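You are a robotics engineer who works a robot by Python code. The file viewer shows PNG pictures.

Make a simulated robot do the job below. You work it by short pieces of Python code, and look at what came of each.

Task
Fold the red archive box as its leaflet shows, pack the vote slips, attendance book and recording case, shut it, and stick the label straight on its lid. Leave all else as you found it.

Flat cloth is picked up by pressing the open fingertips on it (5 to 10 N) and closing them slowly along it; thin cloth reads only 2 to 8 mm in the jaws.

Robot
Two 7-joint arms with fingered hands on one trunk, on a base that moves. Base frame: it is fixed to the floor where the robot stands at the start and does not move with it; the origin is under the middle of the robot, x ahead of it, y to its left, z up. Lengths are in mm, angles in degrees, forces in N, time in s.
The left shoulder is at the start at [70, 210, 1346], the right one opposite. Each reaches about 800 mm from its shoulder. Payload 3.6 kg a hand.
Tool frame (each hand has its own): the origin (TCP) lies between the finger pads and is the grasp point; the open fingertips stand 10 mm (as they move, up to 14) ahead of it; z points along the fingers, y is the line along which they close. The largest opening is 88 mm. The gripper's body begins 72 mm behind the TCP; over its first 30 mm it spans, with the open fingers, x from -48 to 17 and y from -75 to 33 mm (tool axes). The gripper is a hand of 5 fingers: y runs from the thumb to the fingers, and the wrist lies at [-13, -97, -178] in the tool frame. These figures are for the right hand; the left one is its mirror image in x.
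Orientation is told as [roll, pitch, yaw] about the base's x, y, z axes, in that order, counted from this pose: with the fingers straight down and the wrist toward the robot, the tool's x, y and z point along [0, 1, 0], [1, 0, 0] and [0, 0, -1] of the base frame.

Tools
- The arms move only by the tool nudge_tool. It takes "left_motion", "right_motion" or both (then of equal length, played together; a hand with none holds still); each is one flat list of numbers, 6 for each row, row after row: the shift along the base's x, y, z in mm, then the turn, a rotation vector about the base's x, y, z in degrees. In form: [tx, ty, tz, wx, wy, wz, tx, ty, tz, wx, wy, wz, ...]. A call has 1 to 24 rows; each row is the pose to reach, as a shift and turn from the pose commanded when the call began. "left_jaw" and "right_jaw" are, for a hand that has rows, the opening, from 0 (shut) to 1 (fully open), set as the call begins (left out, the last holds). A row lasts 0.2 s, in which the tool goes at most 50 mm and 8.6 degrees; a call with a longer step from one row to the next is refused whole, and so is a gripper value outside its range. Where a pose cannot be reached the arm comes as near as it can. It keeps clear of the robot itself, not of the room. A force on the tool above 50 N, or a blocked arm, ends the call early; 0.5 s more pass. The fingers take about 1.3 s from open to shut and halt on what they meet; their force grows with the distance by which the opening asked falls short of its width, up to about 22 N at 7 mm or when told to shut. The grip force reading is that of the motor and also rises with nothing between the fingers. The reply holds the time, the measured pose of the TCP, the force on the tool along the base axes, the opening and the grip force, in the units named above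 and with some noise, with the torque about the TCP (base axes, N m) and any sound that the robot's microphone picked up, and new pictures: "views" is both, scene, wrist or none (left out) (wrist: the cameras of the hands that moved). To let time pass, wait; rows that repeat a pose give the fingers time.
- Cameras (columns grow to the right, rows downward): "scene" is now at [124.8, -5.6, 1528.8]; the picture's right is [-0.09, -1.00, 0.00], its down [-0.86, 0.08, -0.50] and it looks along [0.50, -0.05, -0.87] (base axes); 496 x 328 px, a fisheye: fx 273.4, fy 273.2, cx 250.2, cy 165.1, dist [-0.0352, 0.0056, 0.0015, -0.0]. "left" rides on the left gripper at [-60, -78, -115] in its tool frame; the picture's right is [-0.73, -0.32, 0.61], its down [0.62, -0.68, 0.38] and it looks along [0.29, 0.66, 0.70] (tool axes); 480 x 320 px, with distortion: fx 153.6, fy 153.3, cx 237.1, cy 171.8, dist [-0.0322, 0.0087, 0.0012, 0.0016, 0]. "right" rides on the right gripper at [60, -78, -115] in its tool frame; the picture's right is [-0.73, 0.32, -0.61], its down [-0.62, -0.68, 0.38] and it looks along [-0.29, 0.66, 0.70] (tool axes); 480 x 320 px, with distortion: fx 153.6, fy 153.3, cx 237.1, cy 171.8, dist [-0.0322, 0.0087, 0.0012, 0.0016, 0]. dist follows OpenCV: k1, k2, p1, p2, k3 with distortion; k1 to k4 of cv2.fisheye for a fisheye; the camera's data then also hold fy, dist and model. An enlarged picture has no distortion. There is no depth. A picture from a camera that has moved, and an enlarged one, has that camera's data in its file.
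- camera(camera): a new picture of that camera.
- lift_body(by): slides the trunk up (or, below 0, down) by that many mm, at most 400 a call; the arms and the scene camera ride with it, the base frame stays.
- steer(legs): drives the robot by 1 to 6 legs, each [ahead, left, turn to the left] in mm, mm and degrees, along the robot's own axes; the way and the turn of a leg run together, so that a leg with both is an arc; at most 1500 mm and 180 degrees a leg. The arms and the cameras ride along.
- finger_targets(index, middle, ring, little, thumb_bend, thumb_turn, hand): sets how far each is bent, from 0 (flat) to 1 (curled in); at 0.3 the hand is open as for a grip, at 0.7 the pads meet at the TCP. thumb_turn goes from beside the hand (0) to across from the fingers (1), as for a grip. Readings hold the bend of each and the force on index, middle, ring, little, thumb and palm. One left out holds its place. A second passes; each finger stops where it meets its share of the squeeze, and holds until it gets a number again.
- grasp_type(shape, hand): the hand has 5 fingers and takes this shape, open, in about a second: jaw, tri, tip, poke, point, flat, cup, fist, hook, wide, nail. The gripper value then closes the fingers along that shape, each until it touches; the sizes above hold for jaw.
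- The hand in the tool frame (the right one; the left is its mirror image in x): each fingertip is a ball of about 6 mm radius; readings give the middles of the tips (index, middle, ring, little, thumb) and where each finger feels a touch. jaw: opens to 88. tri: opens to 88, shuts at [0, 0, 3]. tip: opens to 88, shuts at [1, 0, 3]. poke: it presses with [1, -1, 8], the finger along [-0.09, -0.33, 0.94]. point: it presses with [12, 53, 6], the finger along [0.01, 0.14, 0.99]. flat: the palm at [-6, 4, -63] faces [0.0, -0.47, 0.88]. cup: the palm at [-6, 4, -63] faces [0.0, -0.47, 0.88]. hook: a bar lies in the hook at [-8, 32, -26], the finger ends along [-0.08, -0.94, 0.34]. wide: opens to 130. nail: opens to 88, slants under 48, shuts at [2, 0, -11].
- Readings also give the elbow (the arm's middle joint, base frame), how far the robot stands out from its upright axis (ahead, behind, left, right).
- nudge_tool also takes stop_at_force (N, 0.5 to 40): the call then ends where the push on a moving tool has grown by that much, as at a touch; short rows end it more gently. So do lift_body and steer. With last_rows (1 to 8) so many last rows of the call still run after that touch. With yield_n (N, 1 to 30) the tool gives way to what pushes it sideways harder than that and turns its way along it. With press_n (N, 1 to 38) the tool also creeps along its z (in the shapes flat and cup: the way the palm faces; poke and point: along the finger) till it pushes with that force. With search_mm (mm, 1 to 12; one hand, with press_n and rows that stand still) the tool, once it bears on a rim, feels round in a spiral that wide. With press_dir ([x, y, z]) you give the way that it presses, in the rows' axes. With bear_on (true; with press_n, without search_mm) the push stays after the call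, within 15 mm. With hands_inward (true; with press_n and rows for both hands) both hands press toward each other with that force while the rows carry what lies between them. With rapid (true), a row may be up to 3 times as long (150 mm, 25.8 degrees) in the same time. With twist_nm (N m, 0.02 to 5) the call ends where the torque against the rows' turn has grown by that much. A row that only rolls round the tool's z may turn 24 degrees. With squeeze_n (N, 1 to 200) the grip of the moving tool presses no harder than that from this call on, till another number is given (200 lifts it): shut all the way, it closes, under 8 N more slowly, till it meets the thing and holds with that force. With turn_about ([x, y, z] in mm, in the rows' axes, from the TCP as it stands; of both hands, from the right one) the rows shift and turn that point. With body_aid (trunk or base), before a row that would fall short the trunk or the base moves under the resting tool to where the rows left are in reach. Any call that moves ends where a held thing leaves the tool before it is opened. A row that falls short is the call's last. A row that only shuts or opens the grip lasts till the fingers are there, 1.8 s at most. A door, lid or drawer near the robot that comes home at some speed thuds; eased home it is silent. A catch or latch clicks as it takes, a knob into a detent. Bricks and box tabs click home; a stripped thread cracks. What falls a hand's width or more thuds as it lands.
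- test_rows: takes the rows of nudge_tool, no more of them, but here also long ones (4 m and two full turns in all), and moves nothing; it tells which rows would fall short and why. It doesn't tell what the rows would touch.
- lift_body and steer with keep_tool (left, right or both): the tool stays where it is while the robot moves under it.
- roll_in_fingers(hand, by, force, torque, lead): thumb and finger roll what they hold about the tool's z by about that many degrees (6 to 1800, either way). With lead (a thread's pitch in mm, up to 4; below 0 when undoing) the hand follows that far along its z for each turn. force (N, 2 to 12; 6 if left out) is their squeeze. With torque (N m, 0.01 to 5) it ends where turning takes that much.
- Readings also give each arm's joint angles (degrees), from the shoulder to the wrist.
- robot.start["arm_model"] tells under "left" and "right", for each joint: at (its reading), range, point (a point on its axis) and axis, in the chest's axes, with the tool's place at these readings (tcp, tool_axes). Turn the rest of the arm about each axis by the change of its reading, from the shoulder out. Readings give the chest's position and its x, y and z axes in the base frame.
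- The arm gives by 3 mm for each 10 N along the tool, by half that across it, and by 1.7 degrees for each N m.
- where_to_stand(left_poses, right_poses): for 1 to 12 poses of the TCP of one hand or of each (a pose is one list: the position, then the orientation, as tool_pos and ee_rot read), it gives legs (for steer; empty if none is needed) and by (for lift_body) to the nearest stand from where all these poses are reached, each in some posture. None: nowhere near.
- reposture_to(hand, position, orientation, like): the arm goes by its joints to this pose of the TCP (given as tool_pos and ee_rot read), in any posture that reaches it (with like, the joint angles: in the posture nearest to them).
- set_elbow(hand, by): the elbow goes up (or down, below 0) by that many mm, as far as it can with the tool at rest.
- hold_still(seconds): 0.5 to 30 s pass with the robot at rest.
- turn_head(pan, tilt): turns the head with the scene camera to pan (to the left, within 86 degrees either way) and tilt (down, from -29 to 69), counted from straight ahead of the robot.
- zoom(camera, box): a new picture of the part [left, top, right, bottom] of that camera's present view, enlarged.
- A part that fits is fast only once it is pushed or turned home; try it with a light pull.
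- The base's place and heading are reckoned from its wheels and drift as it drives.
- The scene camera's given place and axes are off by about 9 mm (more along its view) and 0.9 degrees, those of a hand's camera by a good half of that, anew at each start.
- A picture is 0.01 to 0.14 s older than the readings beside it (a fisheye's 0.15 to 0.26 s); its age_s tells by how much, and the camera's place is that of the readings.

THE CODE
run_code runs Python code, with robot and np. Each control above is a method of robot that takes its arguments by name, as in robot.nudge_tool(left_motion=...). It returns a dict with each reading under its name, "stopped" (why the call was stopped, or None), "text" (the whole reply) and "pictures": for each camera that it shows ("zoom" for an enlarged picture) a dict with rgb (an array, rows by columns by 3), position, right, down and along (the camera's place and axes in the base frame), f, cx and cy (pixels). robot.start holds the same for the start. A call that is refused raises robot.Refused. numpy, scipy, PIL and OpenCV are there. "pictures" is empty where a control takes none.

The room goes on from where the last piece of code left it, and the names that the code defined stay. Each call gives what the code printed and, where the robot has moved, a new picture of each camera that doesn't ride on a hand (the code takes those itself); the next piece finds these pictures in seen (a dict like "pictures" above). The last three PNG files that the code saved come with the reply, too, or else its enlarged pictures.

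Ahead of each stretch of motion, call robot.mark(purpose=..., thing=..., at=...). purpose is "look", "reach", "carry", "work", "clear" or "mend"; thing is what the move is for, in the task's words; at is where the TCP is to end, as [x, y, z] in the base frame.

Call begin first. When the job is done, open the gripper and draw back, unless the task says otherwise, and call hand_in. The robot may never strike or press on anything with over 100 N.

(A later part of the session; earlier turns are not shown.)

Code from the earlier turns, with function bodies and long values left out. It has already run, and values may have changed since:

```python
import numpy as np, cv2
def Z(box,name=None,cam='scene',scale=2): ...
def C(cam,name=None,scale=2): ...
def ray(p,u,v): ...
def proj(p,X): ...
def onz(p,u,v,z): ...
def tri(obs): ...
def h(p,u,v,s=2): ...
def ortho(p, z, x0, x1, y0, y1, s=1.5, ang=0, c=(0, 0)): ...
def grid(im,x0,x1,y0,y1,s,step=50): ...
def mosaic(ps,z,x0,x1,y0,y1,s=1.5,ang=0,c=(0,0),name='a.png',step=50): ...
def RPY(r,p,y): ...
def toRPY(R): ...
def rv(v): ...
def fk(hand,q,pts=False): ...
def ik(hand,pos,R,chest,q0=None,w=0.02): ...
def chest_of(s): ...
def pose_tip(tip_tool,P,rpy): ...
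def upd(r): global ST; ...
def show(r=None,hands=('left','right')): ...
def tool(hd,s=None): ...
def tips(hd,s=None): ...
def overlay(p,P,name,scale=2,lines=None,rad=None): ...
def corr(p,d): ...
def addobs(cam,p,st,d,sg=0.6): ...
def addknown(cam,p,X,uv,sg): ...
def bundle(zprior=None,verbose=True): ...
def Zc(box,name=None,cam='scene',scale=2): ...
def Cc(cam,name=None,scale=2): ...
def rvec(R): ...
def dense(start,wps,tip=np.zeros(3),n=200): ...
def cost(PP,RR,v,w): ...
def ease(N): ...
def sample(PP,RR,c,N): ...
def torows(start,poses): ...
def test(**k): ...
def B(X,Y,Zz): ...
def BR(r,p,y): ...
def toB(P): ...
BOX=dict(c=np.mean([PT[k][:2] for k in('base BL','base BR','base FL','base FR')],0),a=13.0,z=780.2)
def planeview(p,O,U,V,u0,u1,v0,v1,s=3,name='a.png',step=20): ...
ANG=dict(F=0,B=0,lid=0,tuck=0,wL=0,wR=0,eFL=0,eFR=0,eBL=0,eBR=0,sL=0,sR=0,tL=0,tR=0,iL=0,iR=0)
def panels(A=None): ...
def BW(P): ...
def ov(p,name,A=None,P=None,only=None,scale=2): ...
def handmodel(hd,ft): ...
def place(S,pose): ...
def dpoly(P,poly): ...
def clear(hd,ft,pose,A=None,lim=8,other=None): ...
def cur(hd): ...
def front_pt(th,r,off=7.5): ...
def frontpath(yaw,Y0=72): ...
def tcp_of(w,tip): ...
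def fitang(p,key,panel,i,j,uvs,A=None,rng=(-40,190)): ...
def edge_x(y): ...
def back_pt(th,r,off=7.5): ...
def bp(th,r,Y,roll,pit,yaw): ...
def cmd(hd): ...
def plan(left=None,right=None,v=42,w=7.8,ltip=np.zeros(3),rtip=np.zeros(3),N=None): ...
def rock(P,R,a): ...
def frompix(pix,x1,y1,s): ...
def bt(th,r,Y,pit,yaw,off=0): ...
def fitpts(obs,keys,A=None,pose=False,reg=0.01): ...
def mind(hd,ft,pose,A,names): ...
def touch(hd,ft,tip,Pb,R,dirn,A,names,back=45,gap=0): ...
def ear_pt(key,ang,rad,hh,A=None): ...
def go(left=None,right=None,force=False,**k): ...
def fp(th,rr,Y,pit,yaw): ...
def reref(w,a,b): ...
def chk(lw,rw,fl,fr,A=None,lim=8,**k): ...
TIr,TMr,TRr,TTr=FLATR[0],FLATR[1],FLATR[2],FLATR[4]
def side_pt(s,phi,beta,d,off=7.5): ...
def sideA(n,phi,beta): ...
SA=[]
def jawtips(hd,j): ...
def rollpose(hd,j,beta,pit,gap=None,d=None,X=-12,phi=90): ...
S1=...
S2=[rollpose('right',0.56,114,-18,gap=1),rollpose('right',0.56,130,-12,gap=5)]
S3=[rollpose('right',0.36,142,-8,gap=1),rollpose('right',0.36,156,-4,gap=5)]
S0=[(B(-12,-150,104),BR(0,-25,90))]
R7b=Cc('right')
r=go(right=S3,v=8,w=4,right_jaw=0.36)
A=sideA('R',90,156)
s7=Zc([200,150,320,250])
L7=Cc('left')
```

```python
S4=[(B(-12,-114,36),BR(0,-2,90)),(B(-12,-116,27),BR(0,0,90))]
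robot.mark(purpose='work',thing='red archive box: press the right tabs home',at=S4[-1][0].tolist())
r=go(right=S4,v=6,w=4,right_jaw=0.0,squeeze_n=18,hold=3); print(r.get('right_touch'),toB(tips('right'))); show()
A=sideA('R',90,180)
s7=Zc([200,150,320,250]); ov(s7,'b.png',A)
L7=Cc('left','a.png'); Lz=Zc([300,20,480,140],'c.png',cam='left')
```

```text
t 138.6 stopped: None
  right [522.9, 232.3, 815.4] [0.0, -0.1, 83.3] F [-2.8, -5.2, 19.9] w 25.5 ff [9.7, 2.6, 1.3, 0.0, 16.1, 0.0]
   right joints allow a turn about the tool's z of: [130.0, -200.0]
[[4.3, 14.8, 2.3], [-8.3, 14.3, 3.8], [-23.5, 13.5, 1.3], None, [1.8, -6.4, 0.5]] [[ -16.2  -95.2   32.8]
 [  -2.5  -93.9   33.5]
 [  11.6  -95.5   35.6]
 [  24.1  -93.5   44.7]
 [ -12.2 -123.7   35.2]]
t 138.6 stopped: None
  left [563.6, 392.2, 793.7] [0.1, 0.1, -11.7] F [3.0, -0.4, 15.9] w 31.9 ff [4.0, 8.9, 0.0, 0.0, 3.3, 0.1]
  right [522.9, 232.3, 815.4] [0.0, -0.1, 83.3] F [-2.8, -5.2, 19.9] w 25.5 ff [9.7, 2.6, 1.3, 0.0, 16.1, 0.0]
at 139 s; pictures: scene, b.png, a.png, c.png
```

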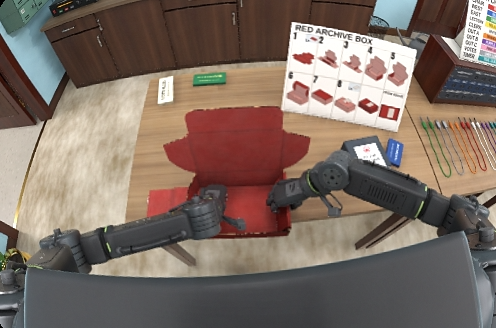

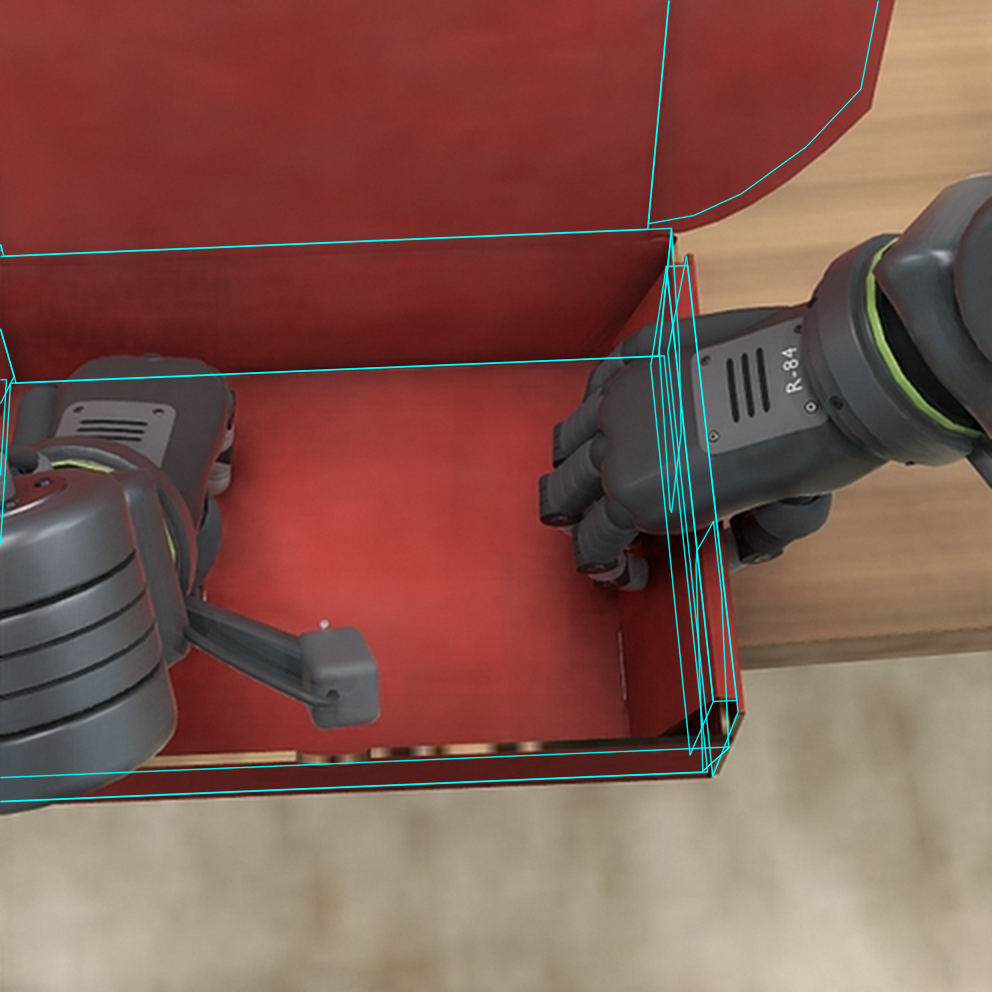

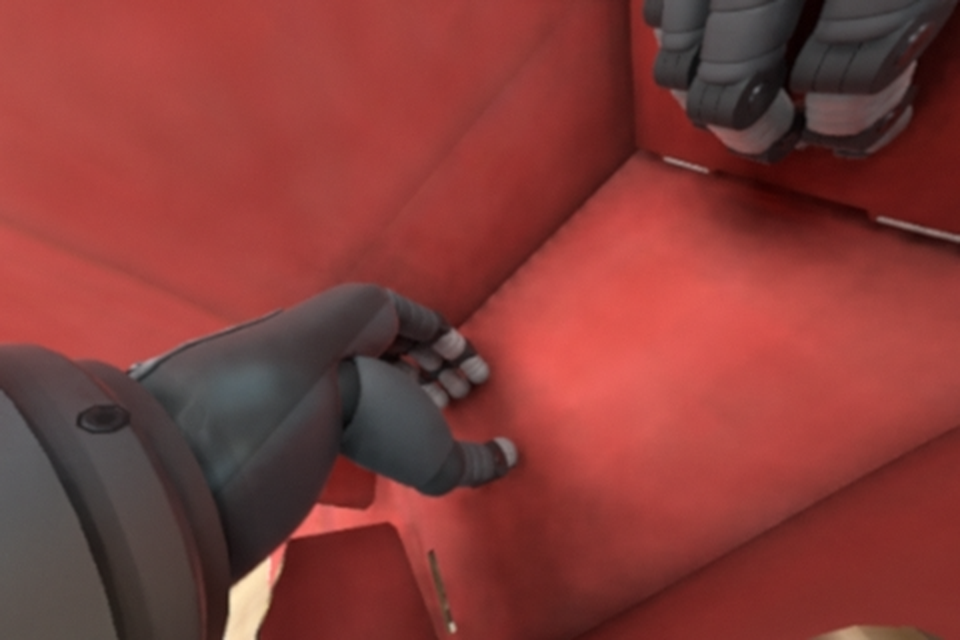

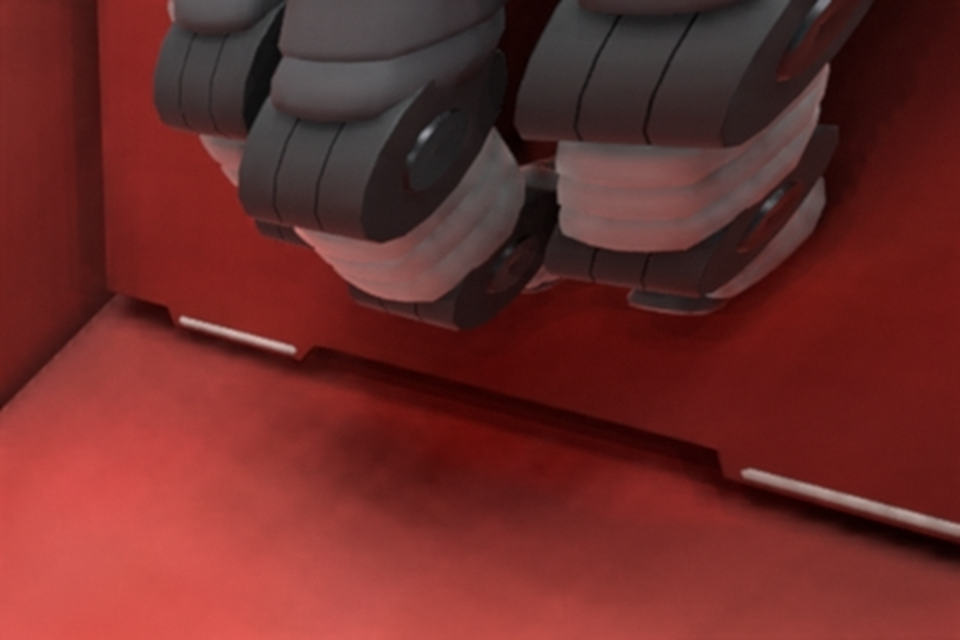

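```python
print(toB(cmd('right')[0]),toB(tool('right')[0]))
robot.mark(purpose='work',thing='red archive box: press the right tabs home',at=B(-12,-113,37).tolist())
r=go(right=[(B(-12,-113,37),BR(0,-2,90))],v=4,w=4,right_jaw=0.0,squeeze_n=200,hold=4); print(r.get('right_touch'),toB(tips('right'))); show(); print(r['right_finger_force'])
s7=Zc([200,150,320,250]); ov(s7,'b.png',A)
Lz=Zc([300,20,480,140],'c.png',cam='left')
```

```text
[ -11.7 -113.7   27.8] [ -11.2 -113.    35.2]
t 140.8 stopped: None
  right [521.9, 230.5, 816.3] [0.4, -1.7, 83.5] F [-1.9, -2.6, 0.6] w 23.7 ff [7.8, 2.1, 2.1, 0.0, 15.9, 0.0]
   right joints allow a turn about the tool's z of: [130.0, -200.0]
[[3.6, 15.4, 3.5], [-9.3, 13.2, 3.7], [-23.2, 14.0, 1.3], None, [0.5, -6.4, 0.2]] [[ -15.8  -96.4   35.7]
 [  -3.3  -95.7   34.9]
 [  10.8  -97.4   36.9]
 [  23.3  -95.6   45.9]
 [ -13.  -124.9   35.7]]
t 140.8 stopped: None
  left [565.1, 392.4, 793.8] [-0.2, 0.2, -11.8] F [0.2, -1.1, 17.2] w 31.4 ff [15.0, 1.8, 0.0, 0.1, 0.0, 0.1]
  right [521.9, 230.5, 816.3] [0.4, -1.7, 83.5] F [-1.9, -2.6, 0.6] w 23.7 ff [7.8, 2.1, 2.1, 0.0, 15.9, 0.0]
22.0
at 141 s; pictures: scene, b.png, c.png
```

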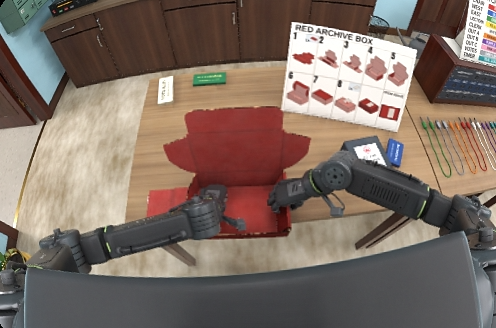

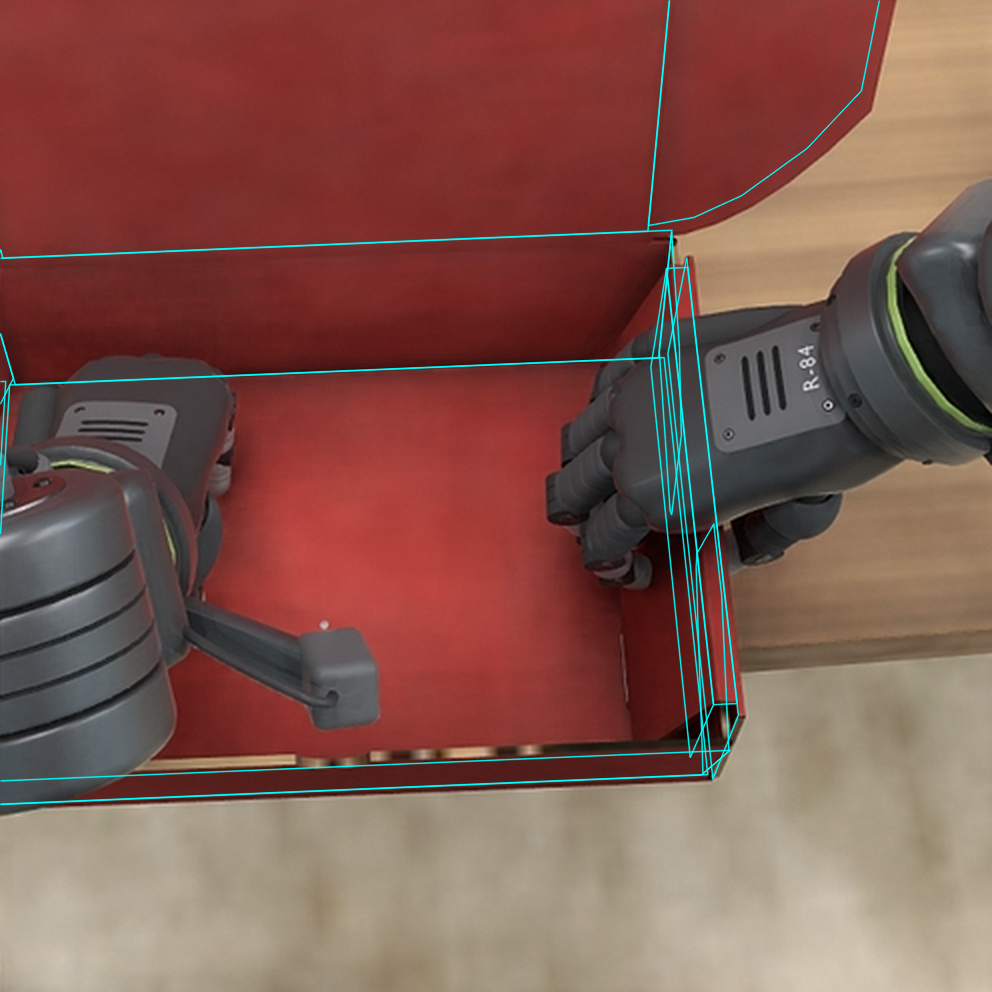

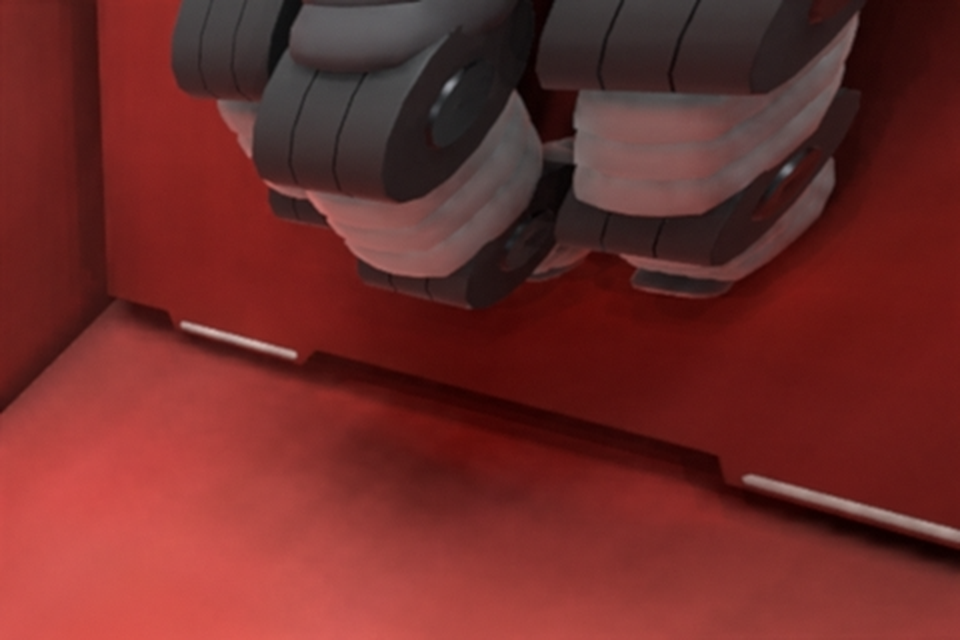

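```python
print('back tab at',toB(onz(*h(Lz,238,346),783.4)),'front tab',toB(onz(*h(Lz,850,520),783.4)))
robot.mark(purpose='mend',thing='red archive box: press the right tabs home from the foot of the panel',at=B(-12,-111,16).tolist())
r=go(right=[(B(-12,-106,33),BR(0,-1,90)),(B(-12,-105,17),BR(0,0,90))],v=5,w=4,right_jaw=0.42); print(r.get('right_touch'),toB(tips('right'))[[0,1,4]])
r=go(right=[(B(-12,-111,17),BR(0,0,90))],v=4,w=4,right_jaw=0.0,hold=5); print(r.get('right_touch'),toB(tips('right'))[[0,1,4]]); show()
s7=Zc([200,150,320,250]); ov(s7,'b.png',A)
Lz=Zc([300,20,480,140],'c.png',cam='left')
```

```text
back tab at [ 40.3 -94.8   3.2] front tab [-38.6 -94.    3.2]
t 143.6 stopped: None
  right [523.1, 239.6, 798.0] [0.1, -0.3, 83.3] F [0.6, 1.7, 0.0] w 38.3 ff [0.8, 0.2, 0.0, 0.0, 0.0, 0.1]
   right joints allow a turn about the tool's z of: [130.0, -200.0]
[[4.7, 19.9, 4.6], None, None, None, None] [[ -17.   -82.2   15.3]
 [  -2.   -81.    13.7]
 [ -13.  -131.2   15.3]]
t 145.6 stopped: None
  right [520.2, 229.9, 794.7] [-0.4, 0.5, 83.4] F [-3.5, -10.0, 0.5] w 16.6 ff [4.9, 1.2, 0.1, 0.1, 16.3, 0.0]
   right joints allow a turn about the tool's z of: [130.0, -200.0]
[[4.7, 7.6, 2.4], [-8.9, 7.9, 1.4], None, None, [0.9, -1.2, 0.4]] [[ -17.6 -103.8   12.2]
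 [  -4.5 -103.5   13.5]
 [ -14.4 -120.8   14.4]]
t 145.6 stopped: None
  left [564.5, 394.1, 792.7] [0.2, 0.2, -11.6] F [0.5, 4.6, 18.7] w 29.2 ff [8.9, 7.2, 0.0, 0.1, 3.1, 0.0]
  right [520.2, 229.9, 794.7] [-0.4, 0.5, 83.4] F [-3.5, -10.0, 0.5] w 16.6 ff [4.9, 1.2, 0.1, 0.1, 16.3, 0.0]
at 146 s; pictures: scene, b.png, c.png
```

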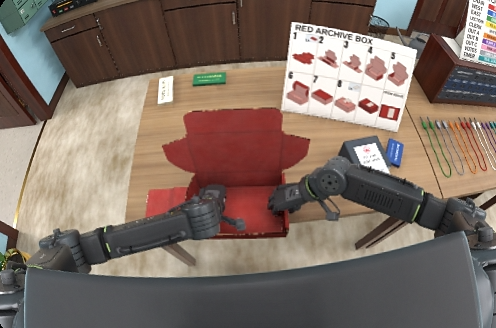

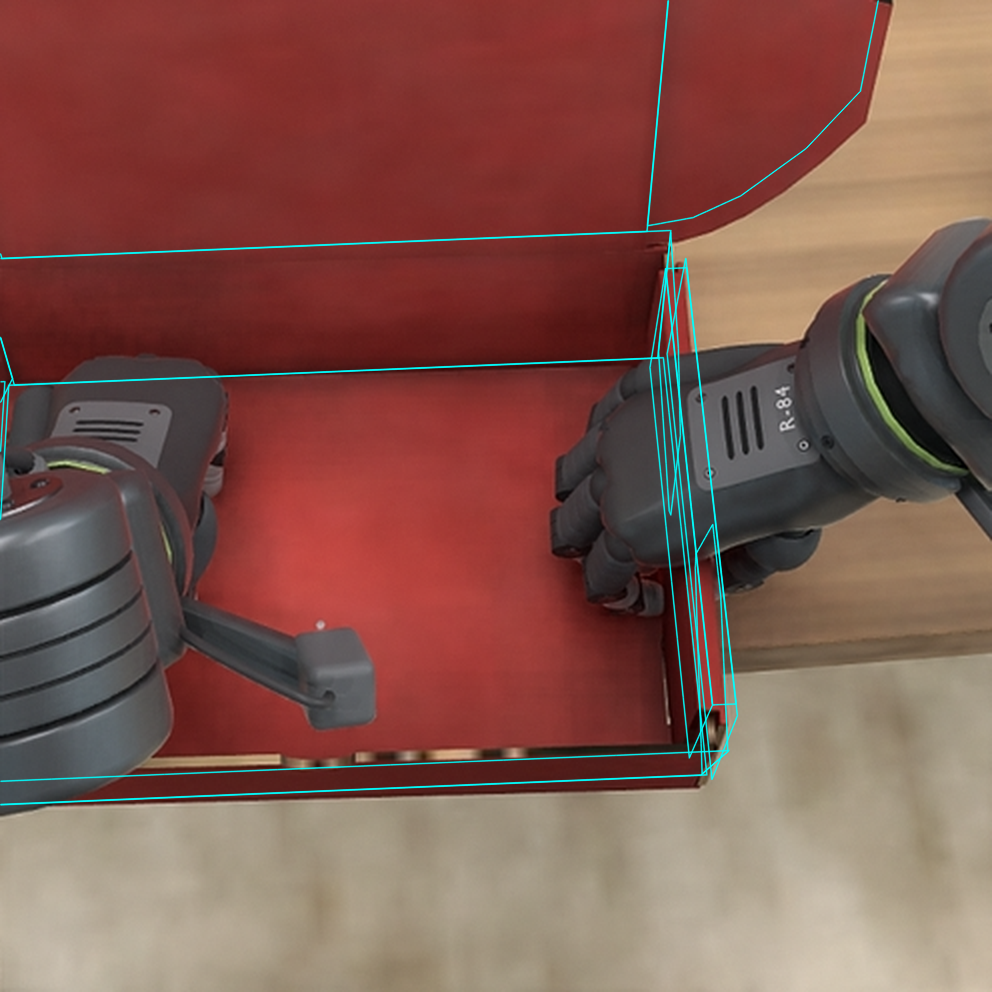

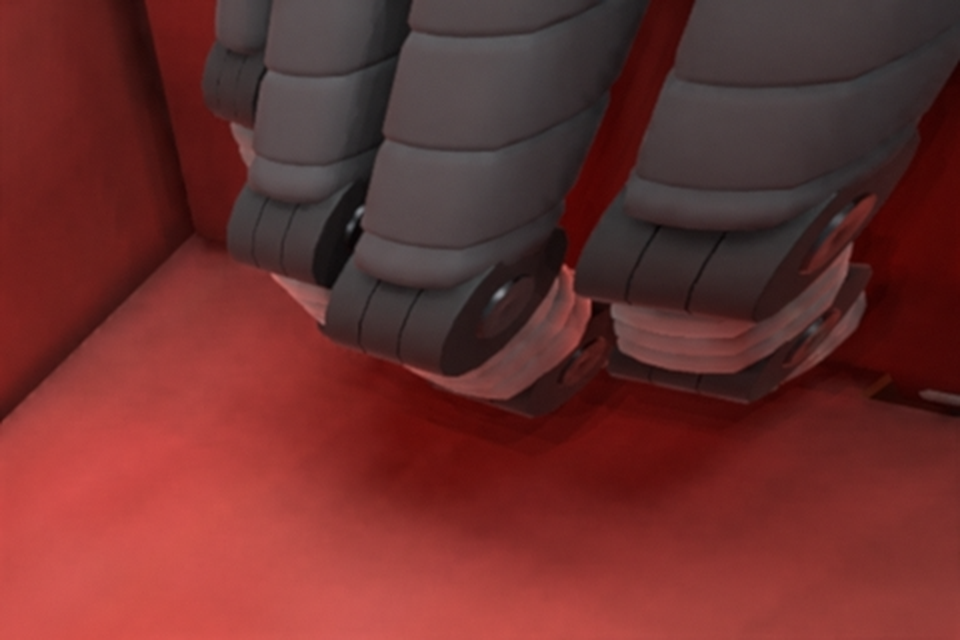

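```python
print([l for l in r['text'].split('\n') if not l.startswith(('left_','right_'))])
Lz=Zc([420,75,480,120],'a.png',cam='left')
sz=Zc([268,205,298,240],'b.png')
Rz=Cc('right','c.png')
```

```text
['clock: 145.6', "right joints allow a turn about the tool's z of: [130.0, -200.0]", 'trunk travel left (down, up): [-814.0, 126.0]', 'robot x, y, heading: [178.6, 357.6, -3.8]', 'stands out: [436.0, 267.0, 419.0, 487.0]', 'chest position: [179.1, 354.5, 1279.2]', 'chest axes: [[0.9981, -0.0611, -0.0002], [0.0611, 0.9981, 0.0016], [0.0001, -0.0016, 1.0]]', 'head pan, tilt: [-5.3, 60.0]']
at 146 s; pictures: a.png, b.png, c.png
```

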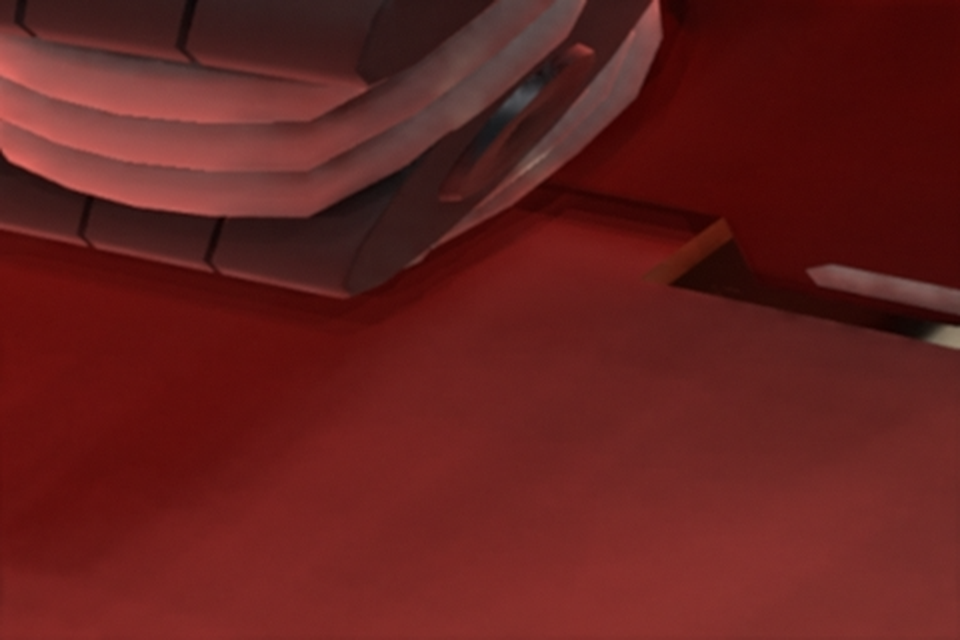

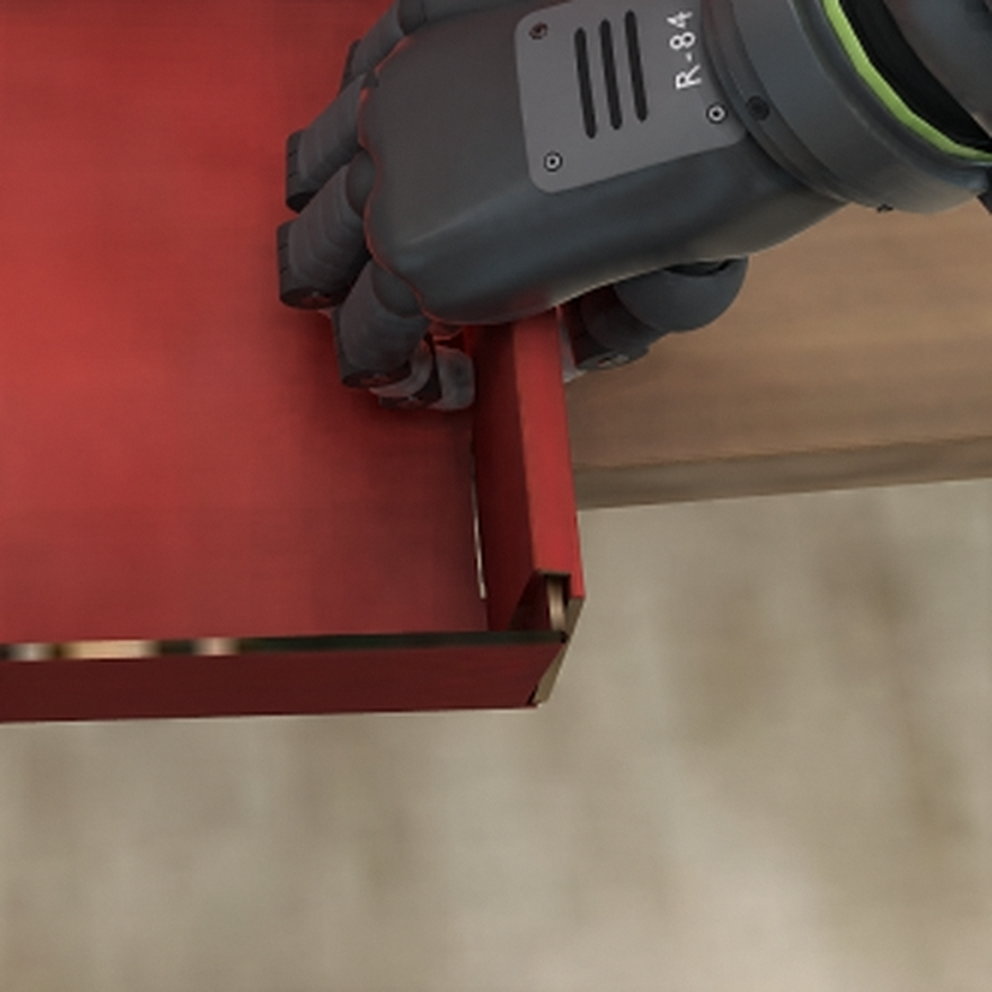

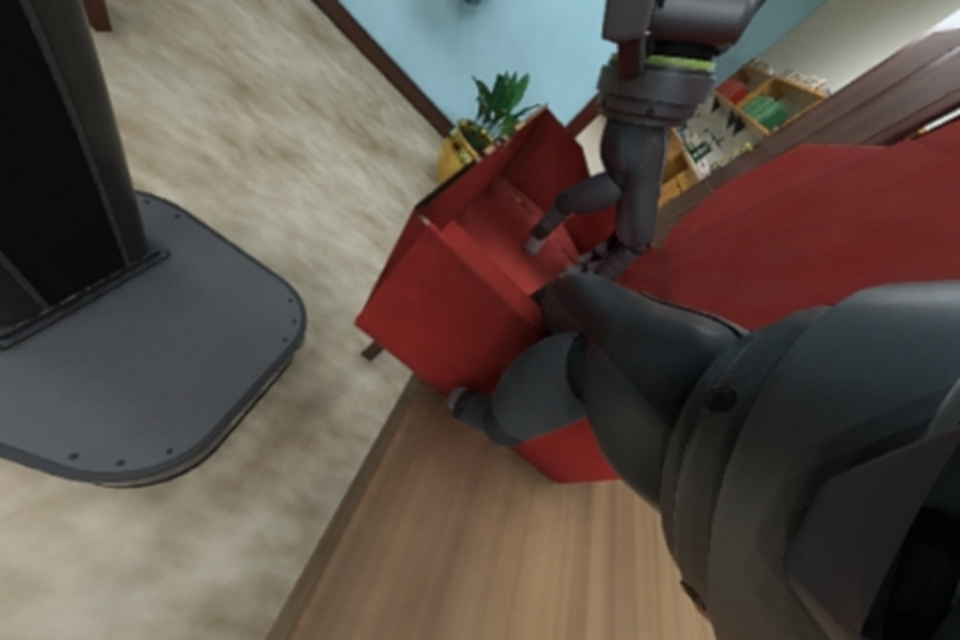

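```python
robot.mark(purpose='clear',thing='red archive box: right side wall',at=B(0,-80,98).tolist())
r=go(right=[(B(-13,-114,18),BR(0,0,90)),(B(-12,-115,55),BR(0,0,89)),(B(-8,-110,92),BR(0,0,86)),(B(-3,-88,100),BR(0,0,82))],v=18,right_jaw=0.35)
Lz=Zc([320,40,480,140],'a.png',cam='left')
s8=Zc([135,90,325,260]); ov(s8,'b.png',{'sR':90,'tR':90,'iR':90})
```

```text
t 147.7 stopped: None
  right [531.1, 257.2, 880.9] [0.2, -0.1, 75.2] F [0.4, -0.1, 0.6] w 30.2 ff [0.0, 0.0, 0.1, 0.0, 0.0, 0.1]
   right joints allow a turn about the tool's z of: [70.0, -200.0]
at 148 s; pictures: scene, a.png, b.png
```

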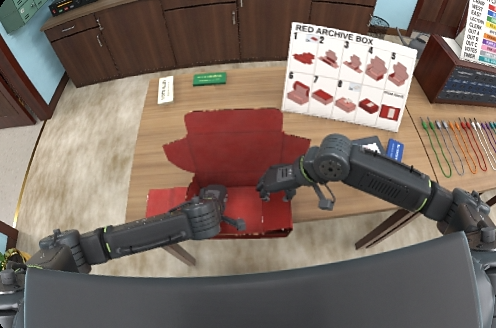

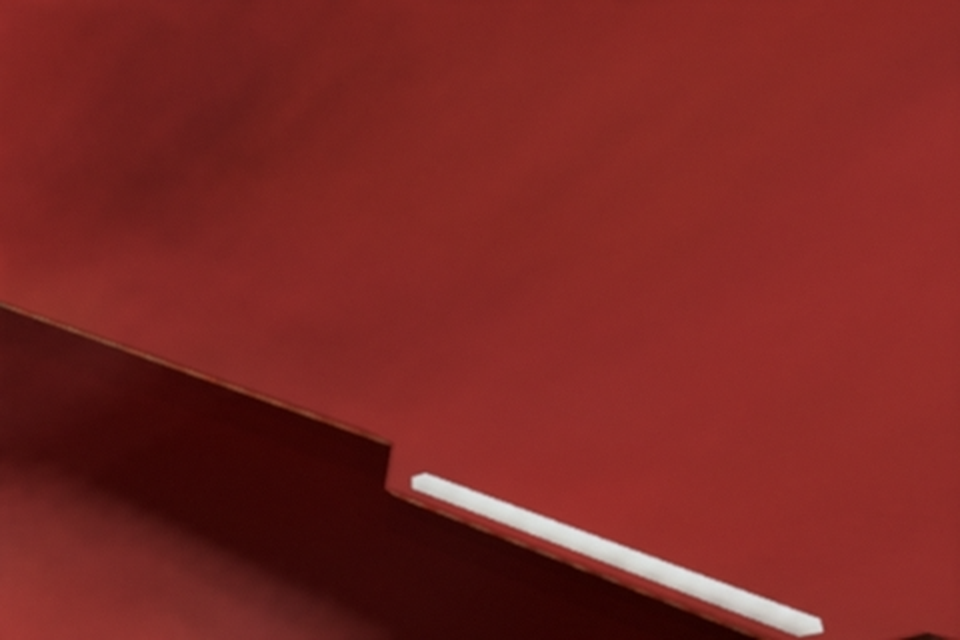

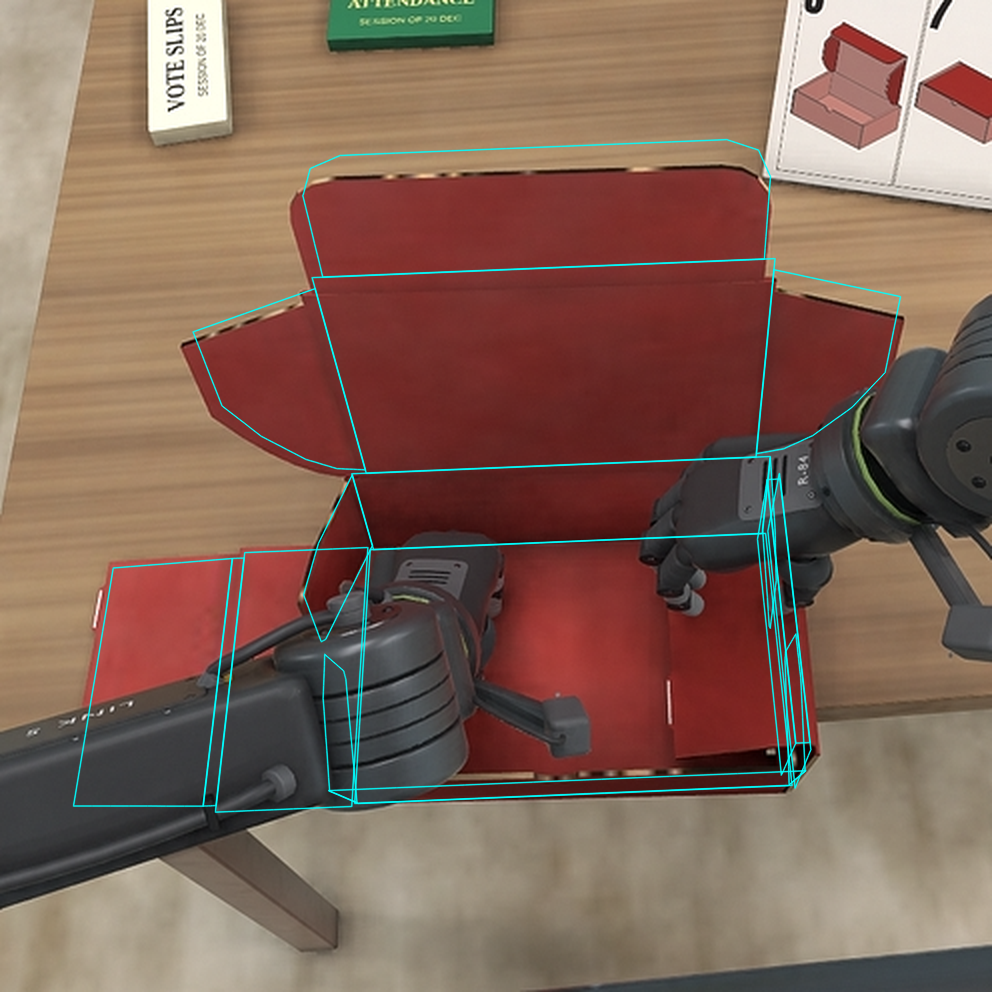

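```python
s9=Zc([215,160,310,250],'a.png')
o8=[(s8,(109,562),'iL',2),(s8,(243,547),'sL',2),(s8,(182,345),'wL',5),(s8,(904,316),'wR',5),(s8,(300,294),'lid',2),(s8,(775,278),'lid',1),(s8,(600,794),'base',3,0),(s8,(785,791),'base',3,0),(s8,(540,545),'base',1,2),(s8,(580,774),'F',1,2),(s8,(677,757),'iR',3),(s8,(819,752),'sR',3)]
ANG.update(sR=85,tR=70,iR=55)
print(panels()['iR'],panels()['sR'])
res=fitpts(o8,['B','lid','F','sR','iR'],pose=True)
ANG.update(res); ov(s9,'b.png'); L9=Cc('left'); ov(L9,'c.png')
```

```text
[[ -73.  -119.6   77.7]
 [  73.  -119.6   77.7]
 [  70.   -58.5   42.4]
 [ -70.   -58.5   42.4]] [[ -76.5 -119.5    1.5]
 [  76.5 -119.5    1.5]
 [  76.5 -125.9   74.7]
 [ -76.5 -125.9   74.7]]
{'B': 83.5, 'lid': -1.4, 'F': 83.4, 'sR': 82.7, 'iR': 53.0} res [ 0.3  0.1 -1.4  0.9  1.5 -0.1 -1.8  0.6  2.1 -0.1 -0.7  0.9  0.2  1.4 -1.7  0.  -0.7  1.2  0.7  0.6] {'c': array([547.4, 346.7]), 'a': np.float64(-7.5222855631265), 'z': 780.2}
at 148 s; pictures: a.png, b.png, c.png
```

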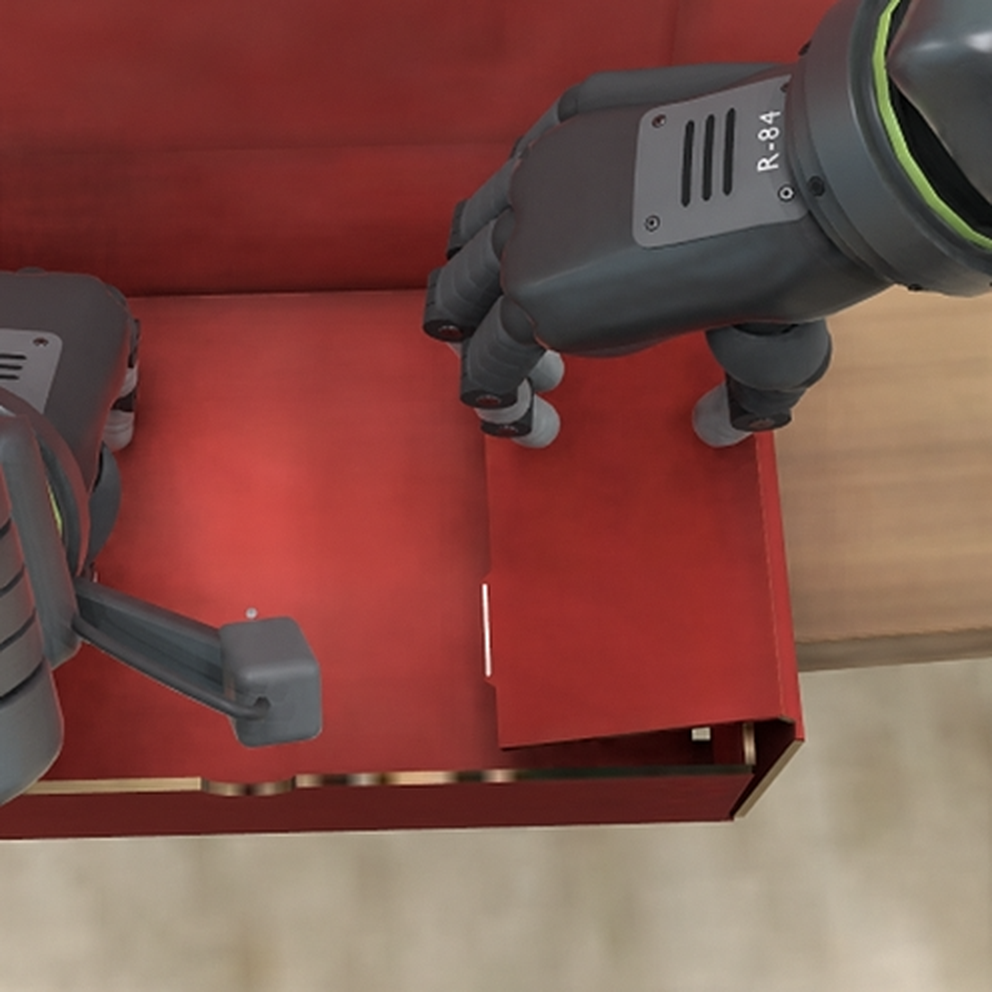

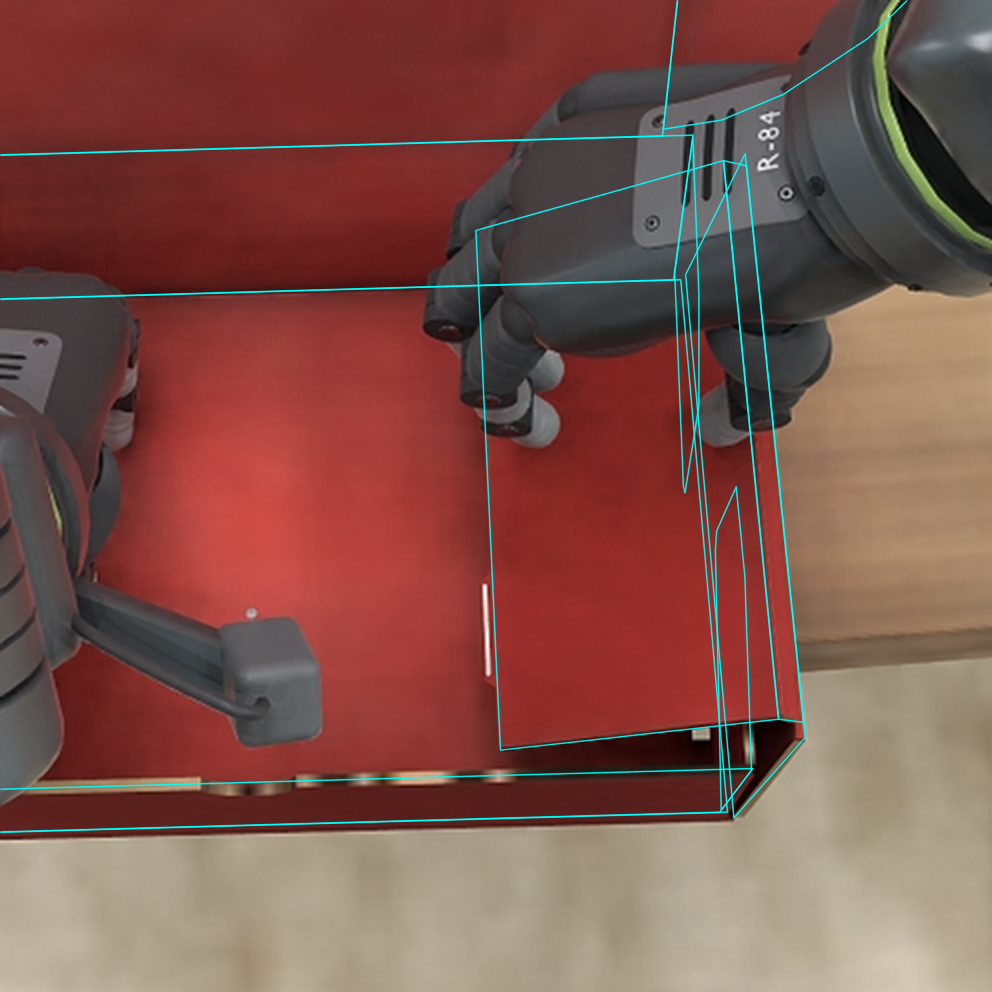

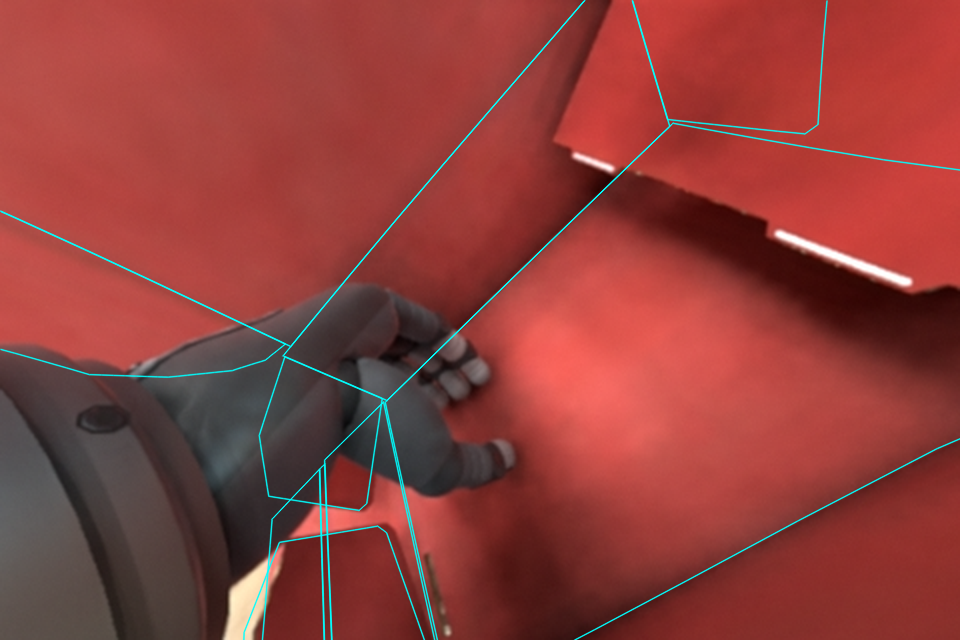

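```python
Lq=Zc([420,75,480,120],cam='left')
for n,uv in {'slot near corner':(645,279),'slot near edge':(960,350),'shoulder corner':(725,218),'tab bottom corner':(750,275),'tab bottom right':(960,325),'white':(810,271),'shoulder left':(550,188)}.items():
    o,d=ray(*h(Lq,*uv)); ob=toB(o); db=d@rv([0,0,BOX['a']])
    print(n,'on z=3:',ob+db*(3-ob[2])/db[2],' on Y=-111:',ob+db*(-111-ob[1])/db[1],' on Y=-113:',ob+db*(-113-ob[1])/db[1])
sq=Zc([272,215,292,236],'a.png')
```

```text
slot near corner on z=3: [ -26.3 -109.5    3. ]  on Y=-111: [ -25.7 -111.     1.2]  on Y=-113: [ -24.9 -113.    -1.2]
slot near edge on z=3: [ -35.5 -109.3    3. ]  on Y=-111: [ -34.9 -111.     0.9]  on Y=-113: [ -34.3 -113.    -1.5]
shoulder corner on z=3: [ -26.3 -112.7    3. ]  on Y=-111: [ -26.9 -111.     5. ]  on Y=-113: [ -26.1 -113.     2.7]
tab bottom corner on z=3: [ -28.7 -110.6    3. ]  on Y=-111: [ -28.5 -111.     2.5]  on Y=-113: [ -27.7 -113.     0.1]
tab bottom right on z=3: [ -34.7 -110.3    3. ]  on Y=-111: [ -34.5 -111.     2.1]  on Y=-113: [ -33.9 -113.    -0.3]
white on z=3: [ -29.9 -111.2    3. ]  on Y=-111: [ -30.  -111.     3.3]  on Y=-113: [ -29.2 -113.     0.9]
shoulder left on z=3: [ -20.9 -112.6    3. ]  on Y=-111: [ -21.6 -111.     4.9]  on Y=-113: [ -20.7 -113.     2.5]
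at 148 s; pictures: a.png
```

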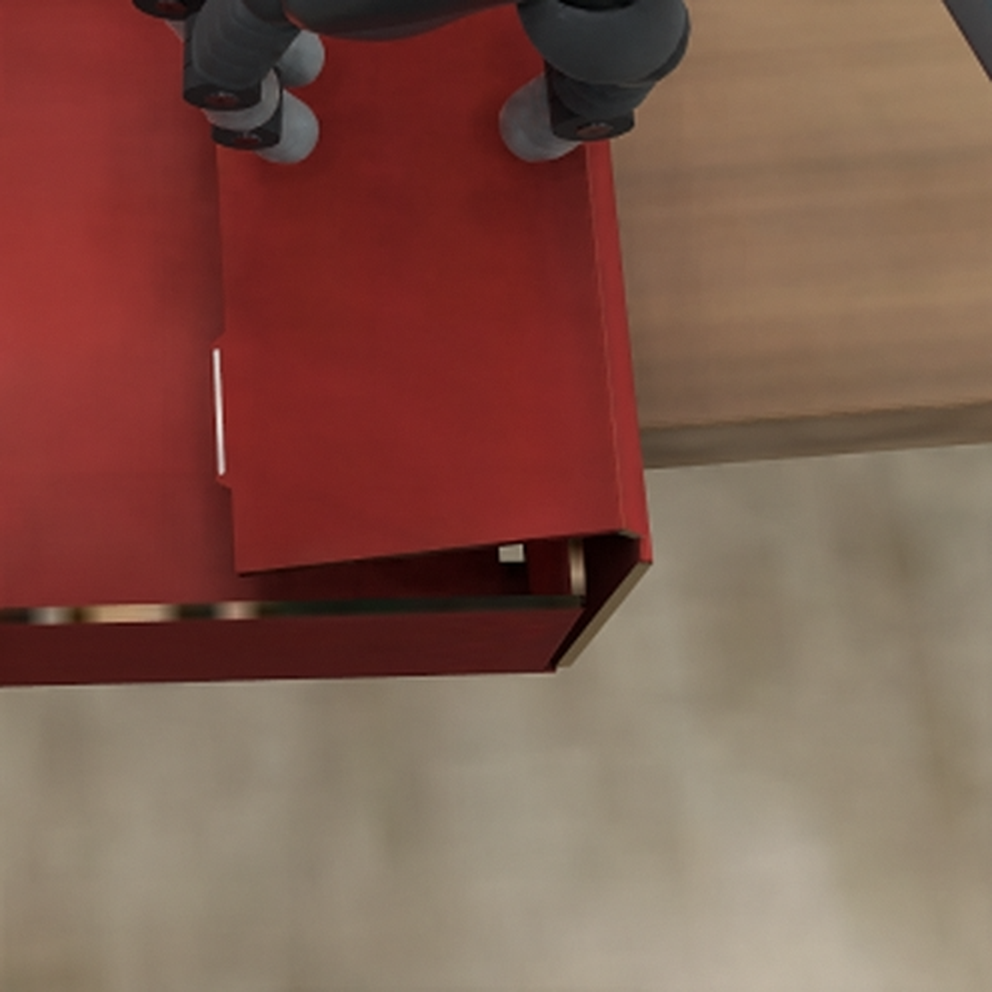

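```python
robot.mark(purpose='mend',thing='red archive box: fold the right inner wall down again',at=B(-10,-118,17).tolist())
r=go(right=[(B(-9,-107,95),BR(0,-2,88)),(B(-10,-108,68),BR(0,-3,90)),(B(-10,-107,42),BR(0,-2,90))],v=12,w=4,right_jaw=0.62); print(r.get('right_touch'),toB(tips('right'))[[0,1,4]])
r=go(right=[(B(-10,-108,17),BR(0,0,90))],v=8,w=4,right_jaw=0.42); print(r.get('right_touch'),toB(tips('right'))[[0,1,4]])
r=go(right=[(B(-10,-118,17),BR(0,0,90))],v=6,w=4,right_jaw=0.0,hold=4); print(r.get('right_touch'),toB(tips('right'))[[0,1,4]]); show()
Lz=Zc([420,75,480,120],'a.png',cam='left'); sq=Zc([268,205,298,240],'b.png')
```

```text
t 149.7 stopped: None
  right [525.8, 240.6, 822.7] [0.2, -2.5, 82.3] F [0.1, -0.4, 0.8] w 54.6 ff [0.7, 0.0, 0.0, 0.0, 0.1, 0.1]
   right joints allow a turn about the tool's z of: [120.0, -200.0]
[[5.4, 28.7, 7.6], None, None, None, None] [[ -12.3  -75.6   41.8]
 [   1.5  -75.6   41.7]
 [  -7.7 -141.9   38.1]]
t 151.3 stopped: None
  right [524.2, 241.2, 796.2] [-0.4, 0.1, 82.3] F [-0.5, 0.8, -0.1] w 36.7 ff [0.1, 0.5, 0.0, 0.0, 0.0, 0.0]
   right joints allow a turn about the tool's z of: [130.0, -200.0]
[None, [-8.8, 19.5, 4.5], None, None, None] [[ -14.   -82.1   13. ]
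 [  -0.2  -82.9   12.6]
 [ -10.  -131.7   14. ]]
t 153.2 stopped: None
  right [523.7, 230.3, 796.6] [0.2, 0.3, 82.9] F [-0.2, -2.0, 0.3] w 19.0 ff [0.5, 0.3, 0.1, 0.2, 2.7, 0.0]
   right joints allow a turn about the tool's z of: [130.0, -200.0]
[[5.6, 16.6, 3.1], [-8.8, 17.2, 3.7], None, None, [-0.3, -1.8, 1.9]] [[ -13.1  -95.6   13.7]
 [   0.9  -95.3   13.1]
 [  -8.5 -125.2   14.4]]
t 153.2 stopped: None
  left [564.3, 394.6, 792.4] [-0.1, 0.2, -11.7] F [0.8, 1.2, 16.1] w 31.3 ff [14.9, 0.4, 0.1, 0.0, 0.7, 0.1]
  right [523.7, 230.3, 796.6] [0.2, 0.3, 82.9] F [-0.2, -2.0, 0.3] w 19.0 ff [0.5, 0.3, 0.1, 0.2, 2.7, 0.0]
at 153 s; pictures: scene, a.png, b.png
```

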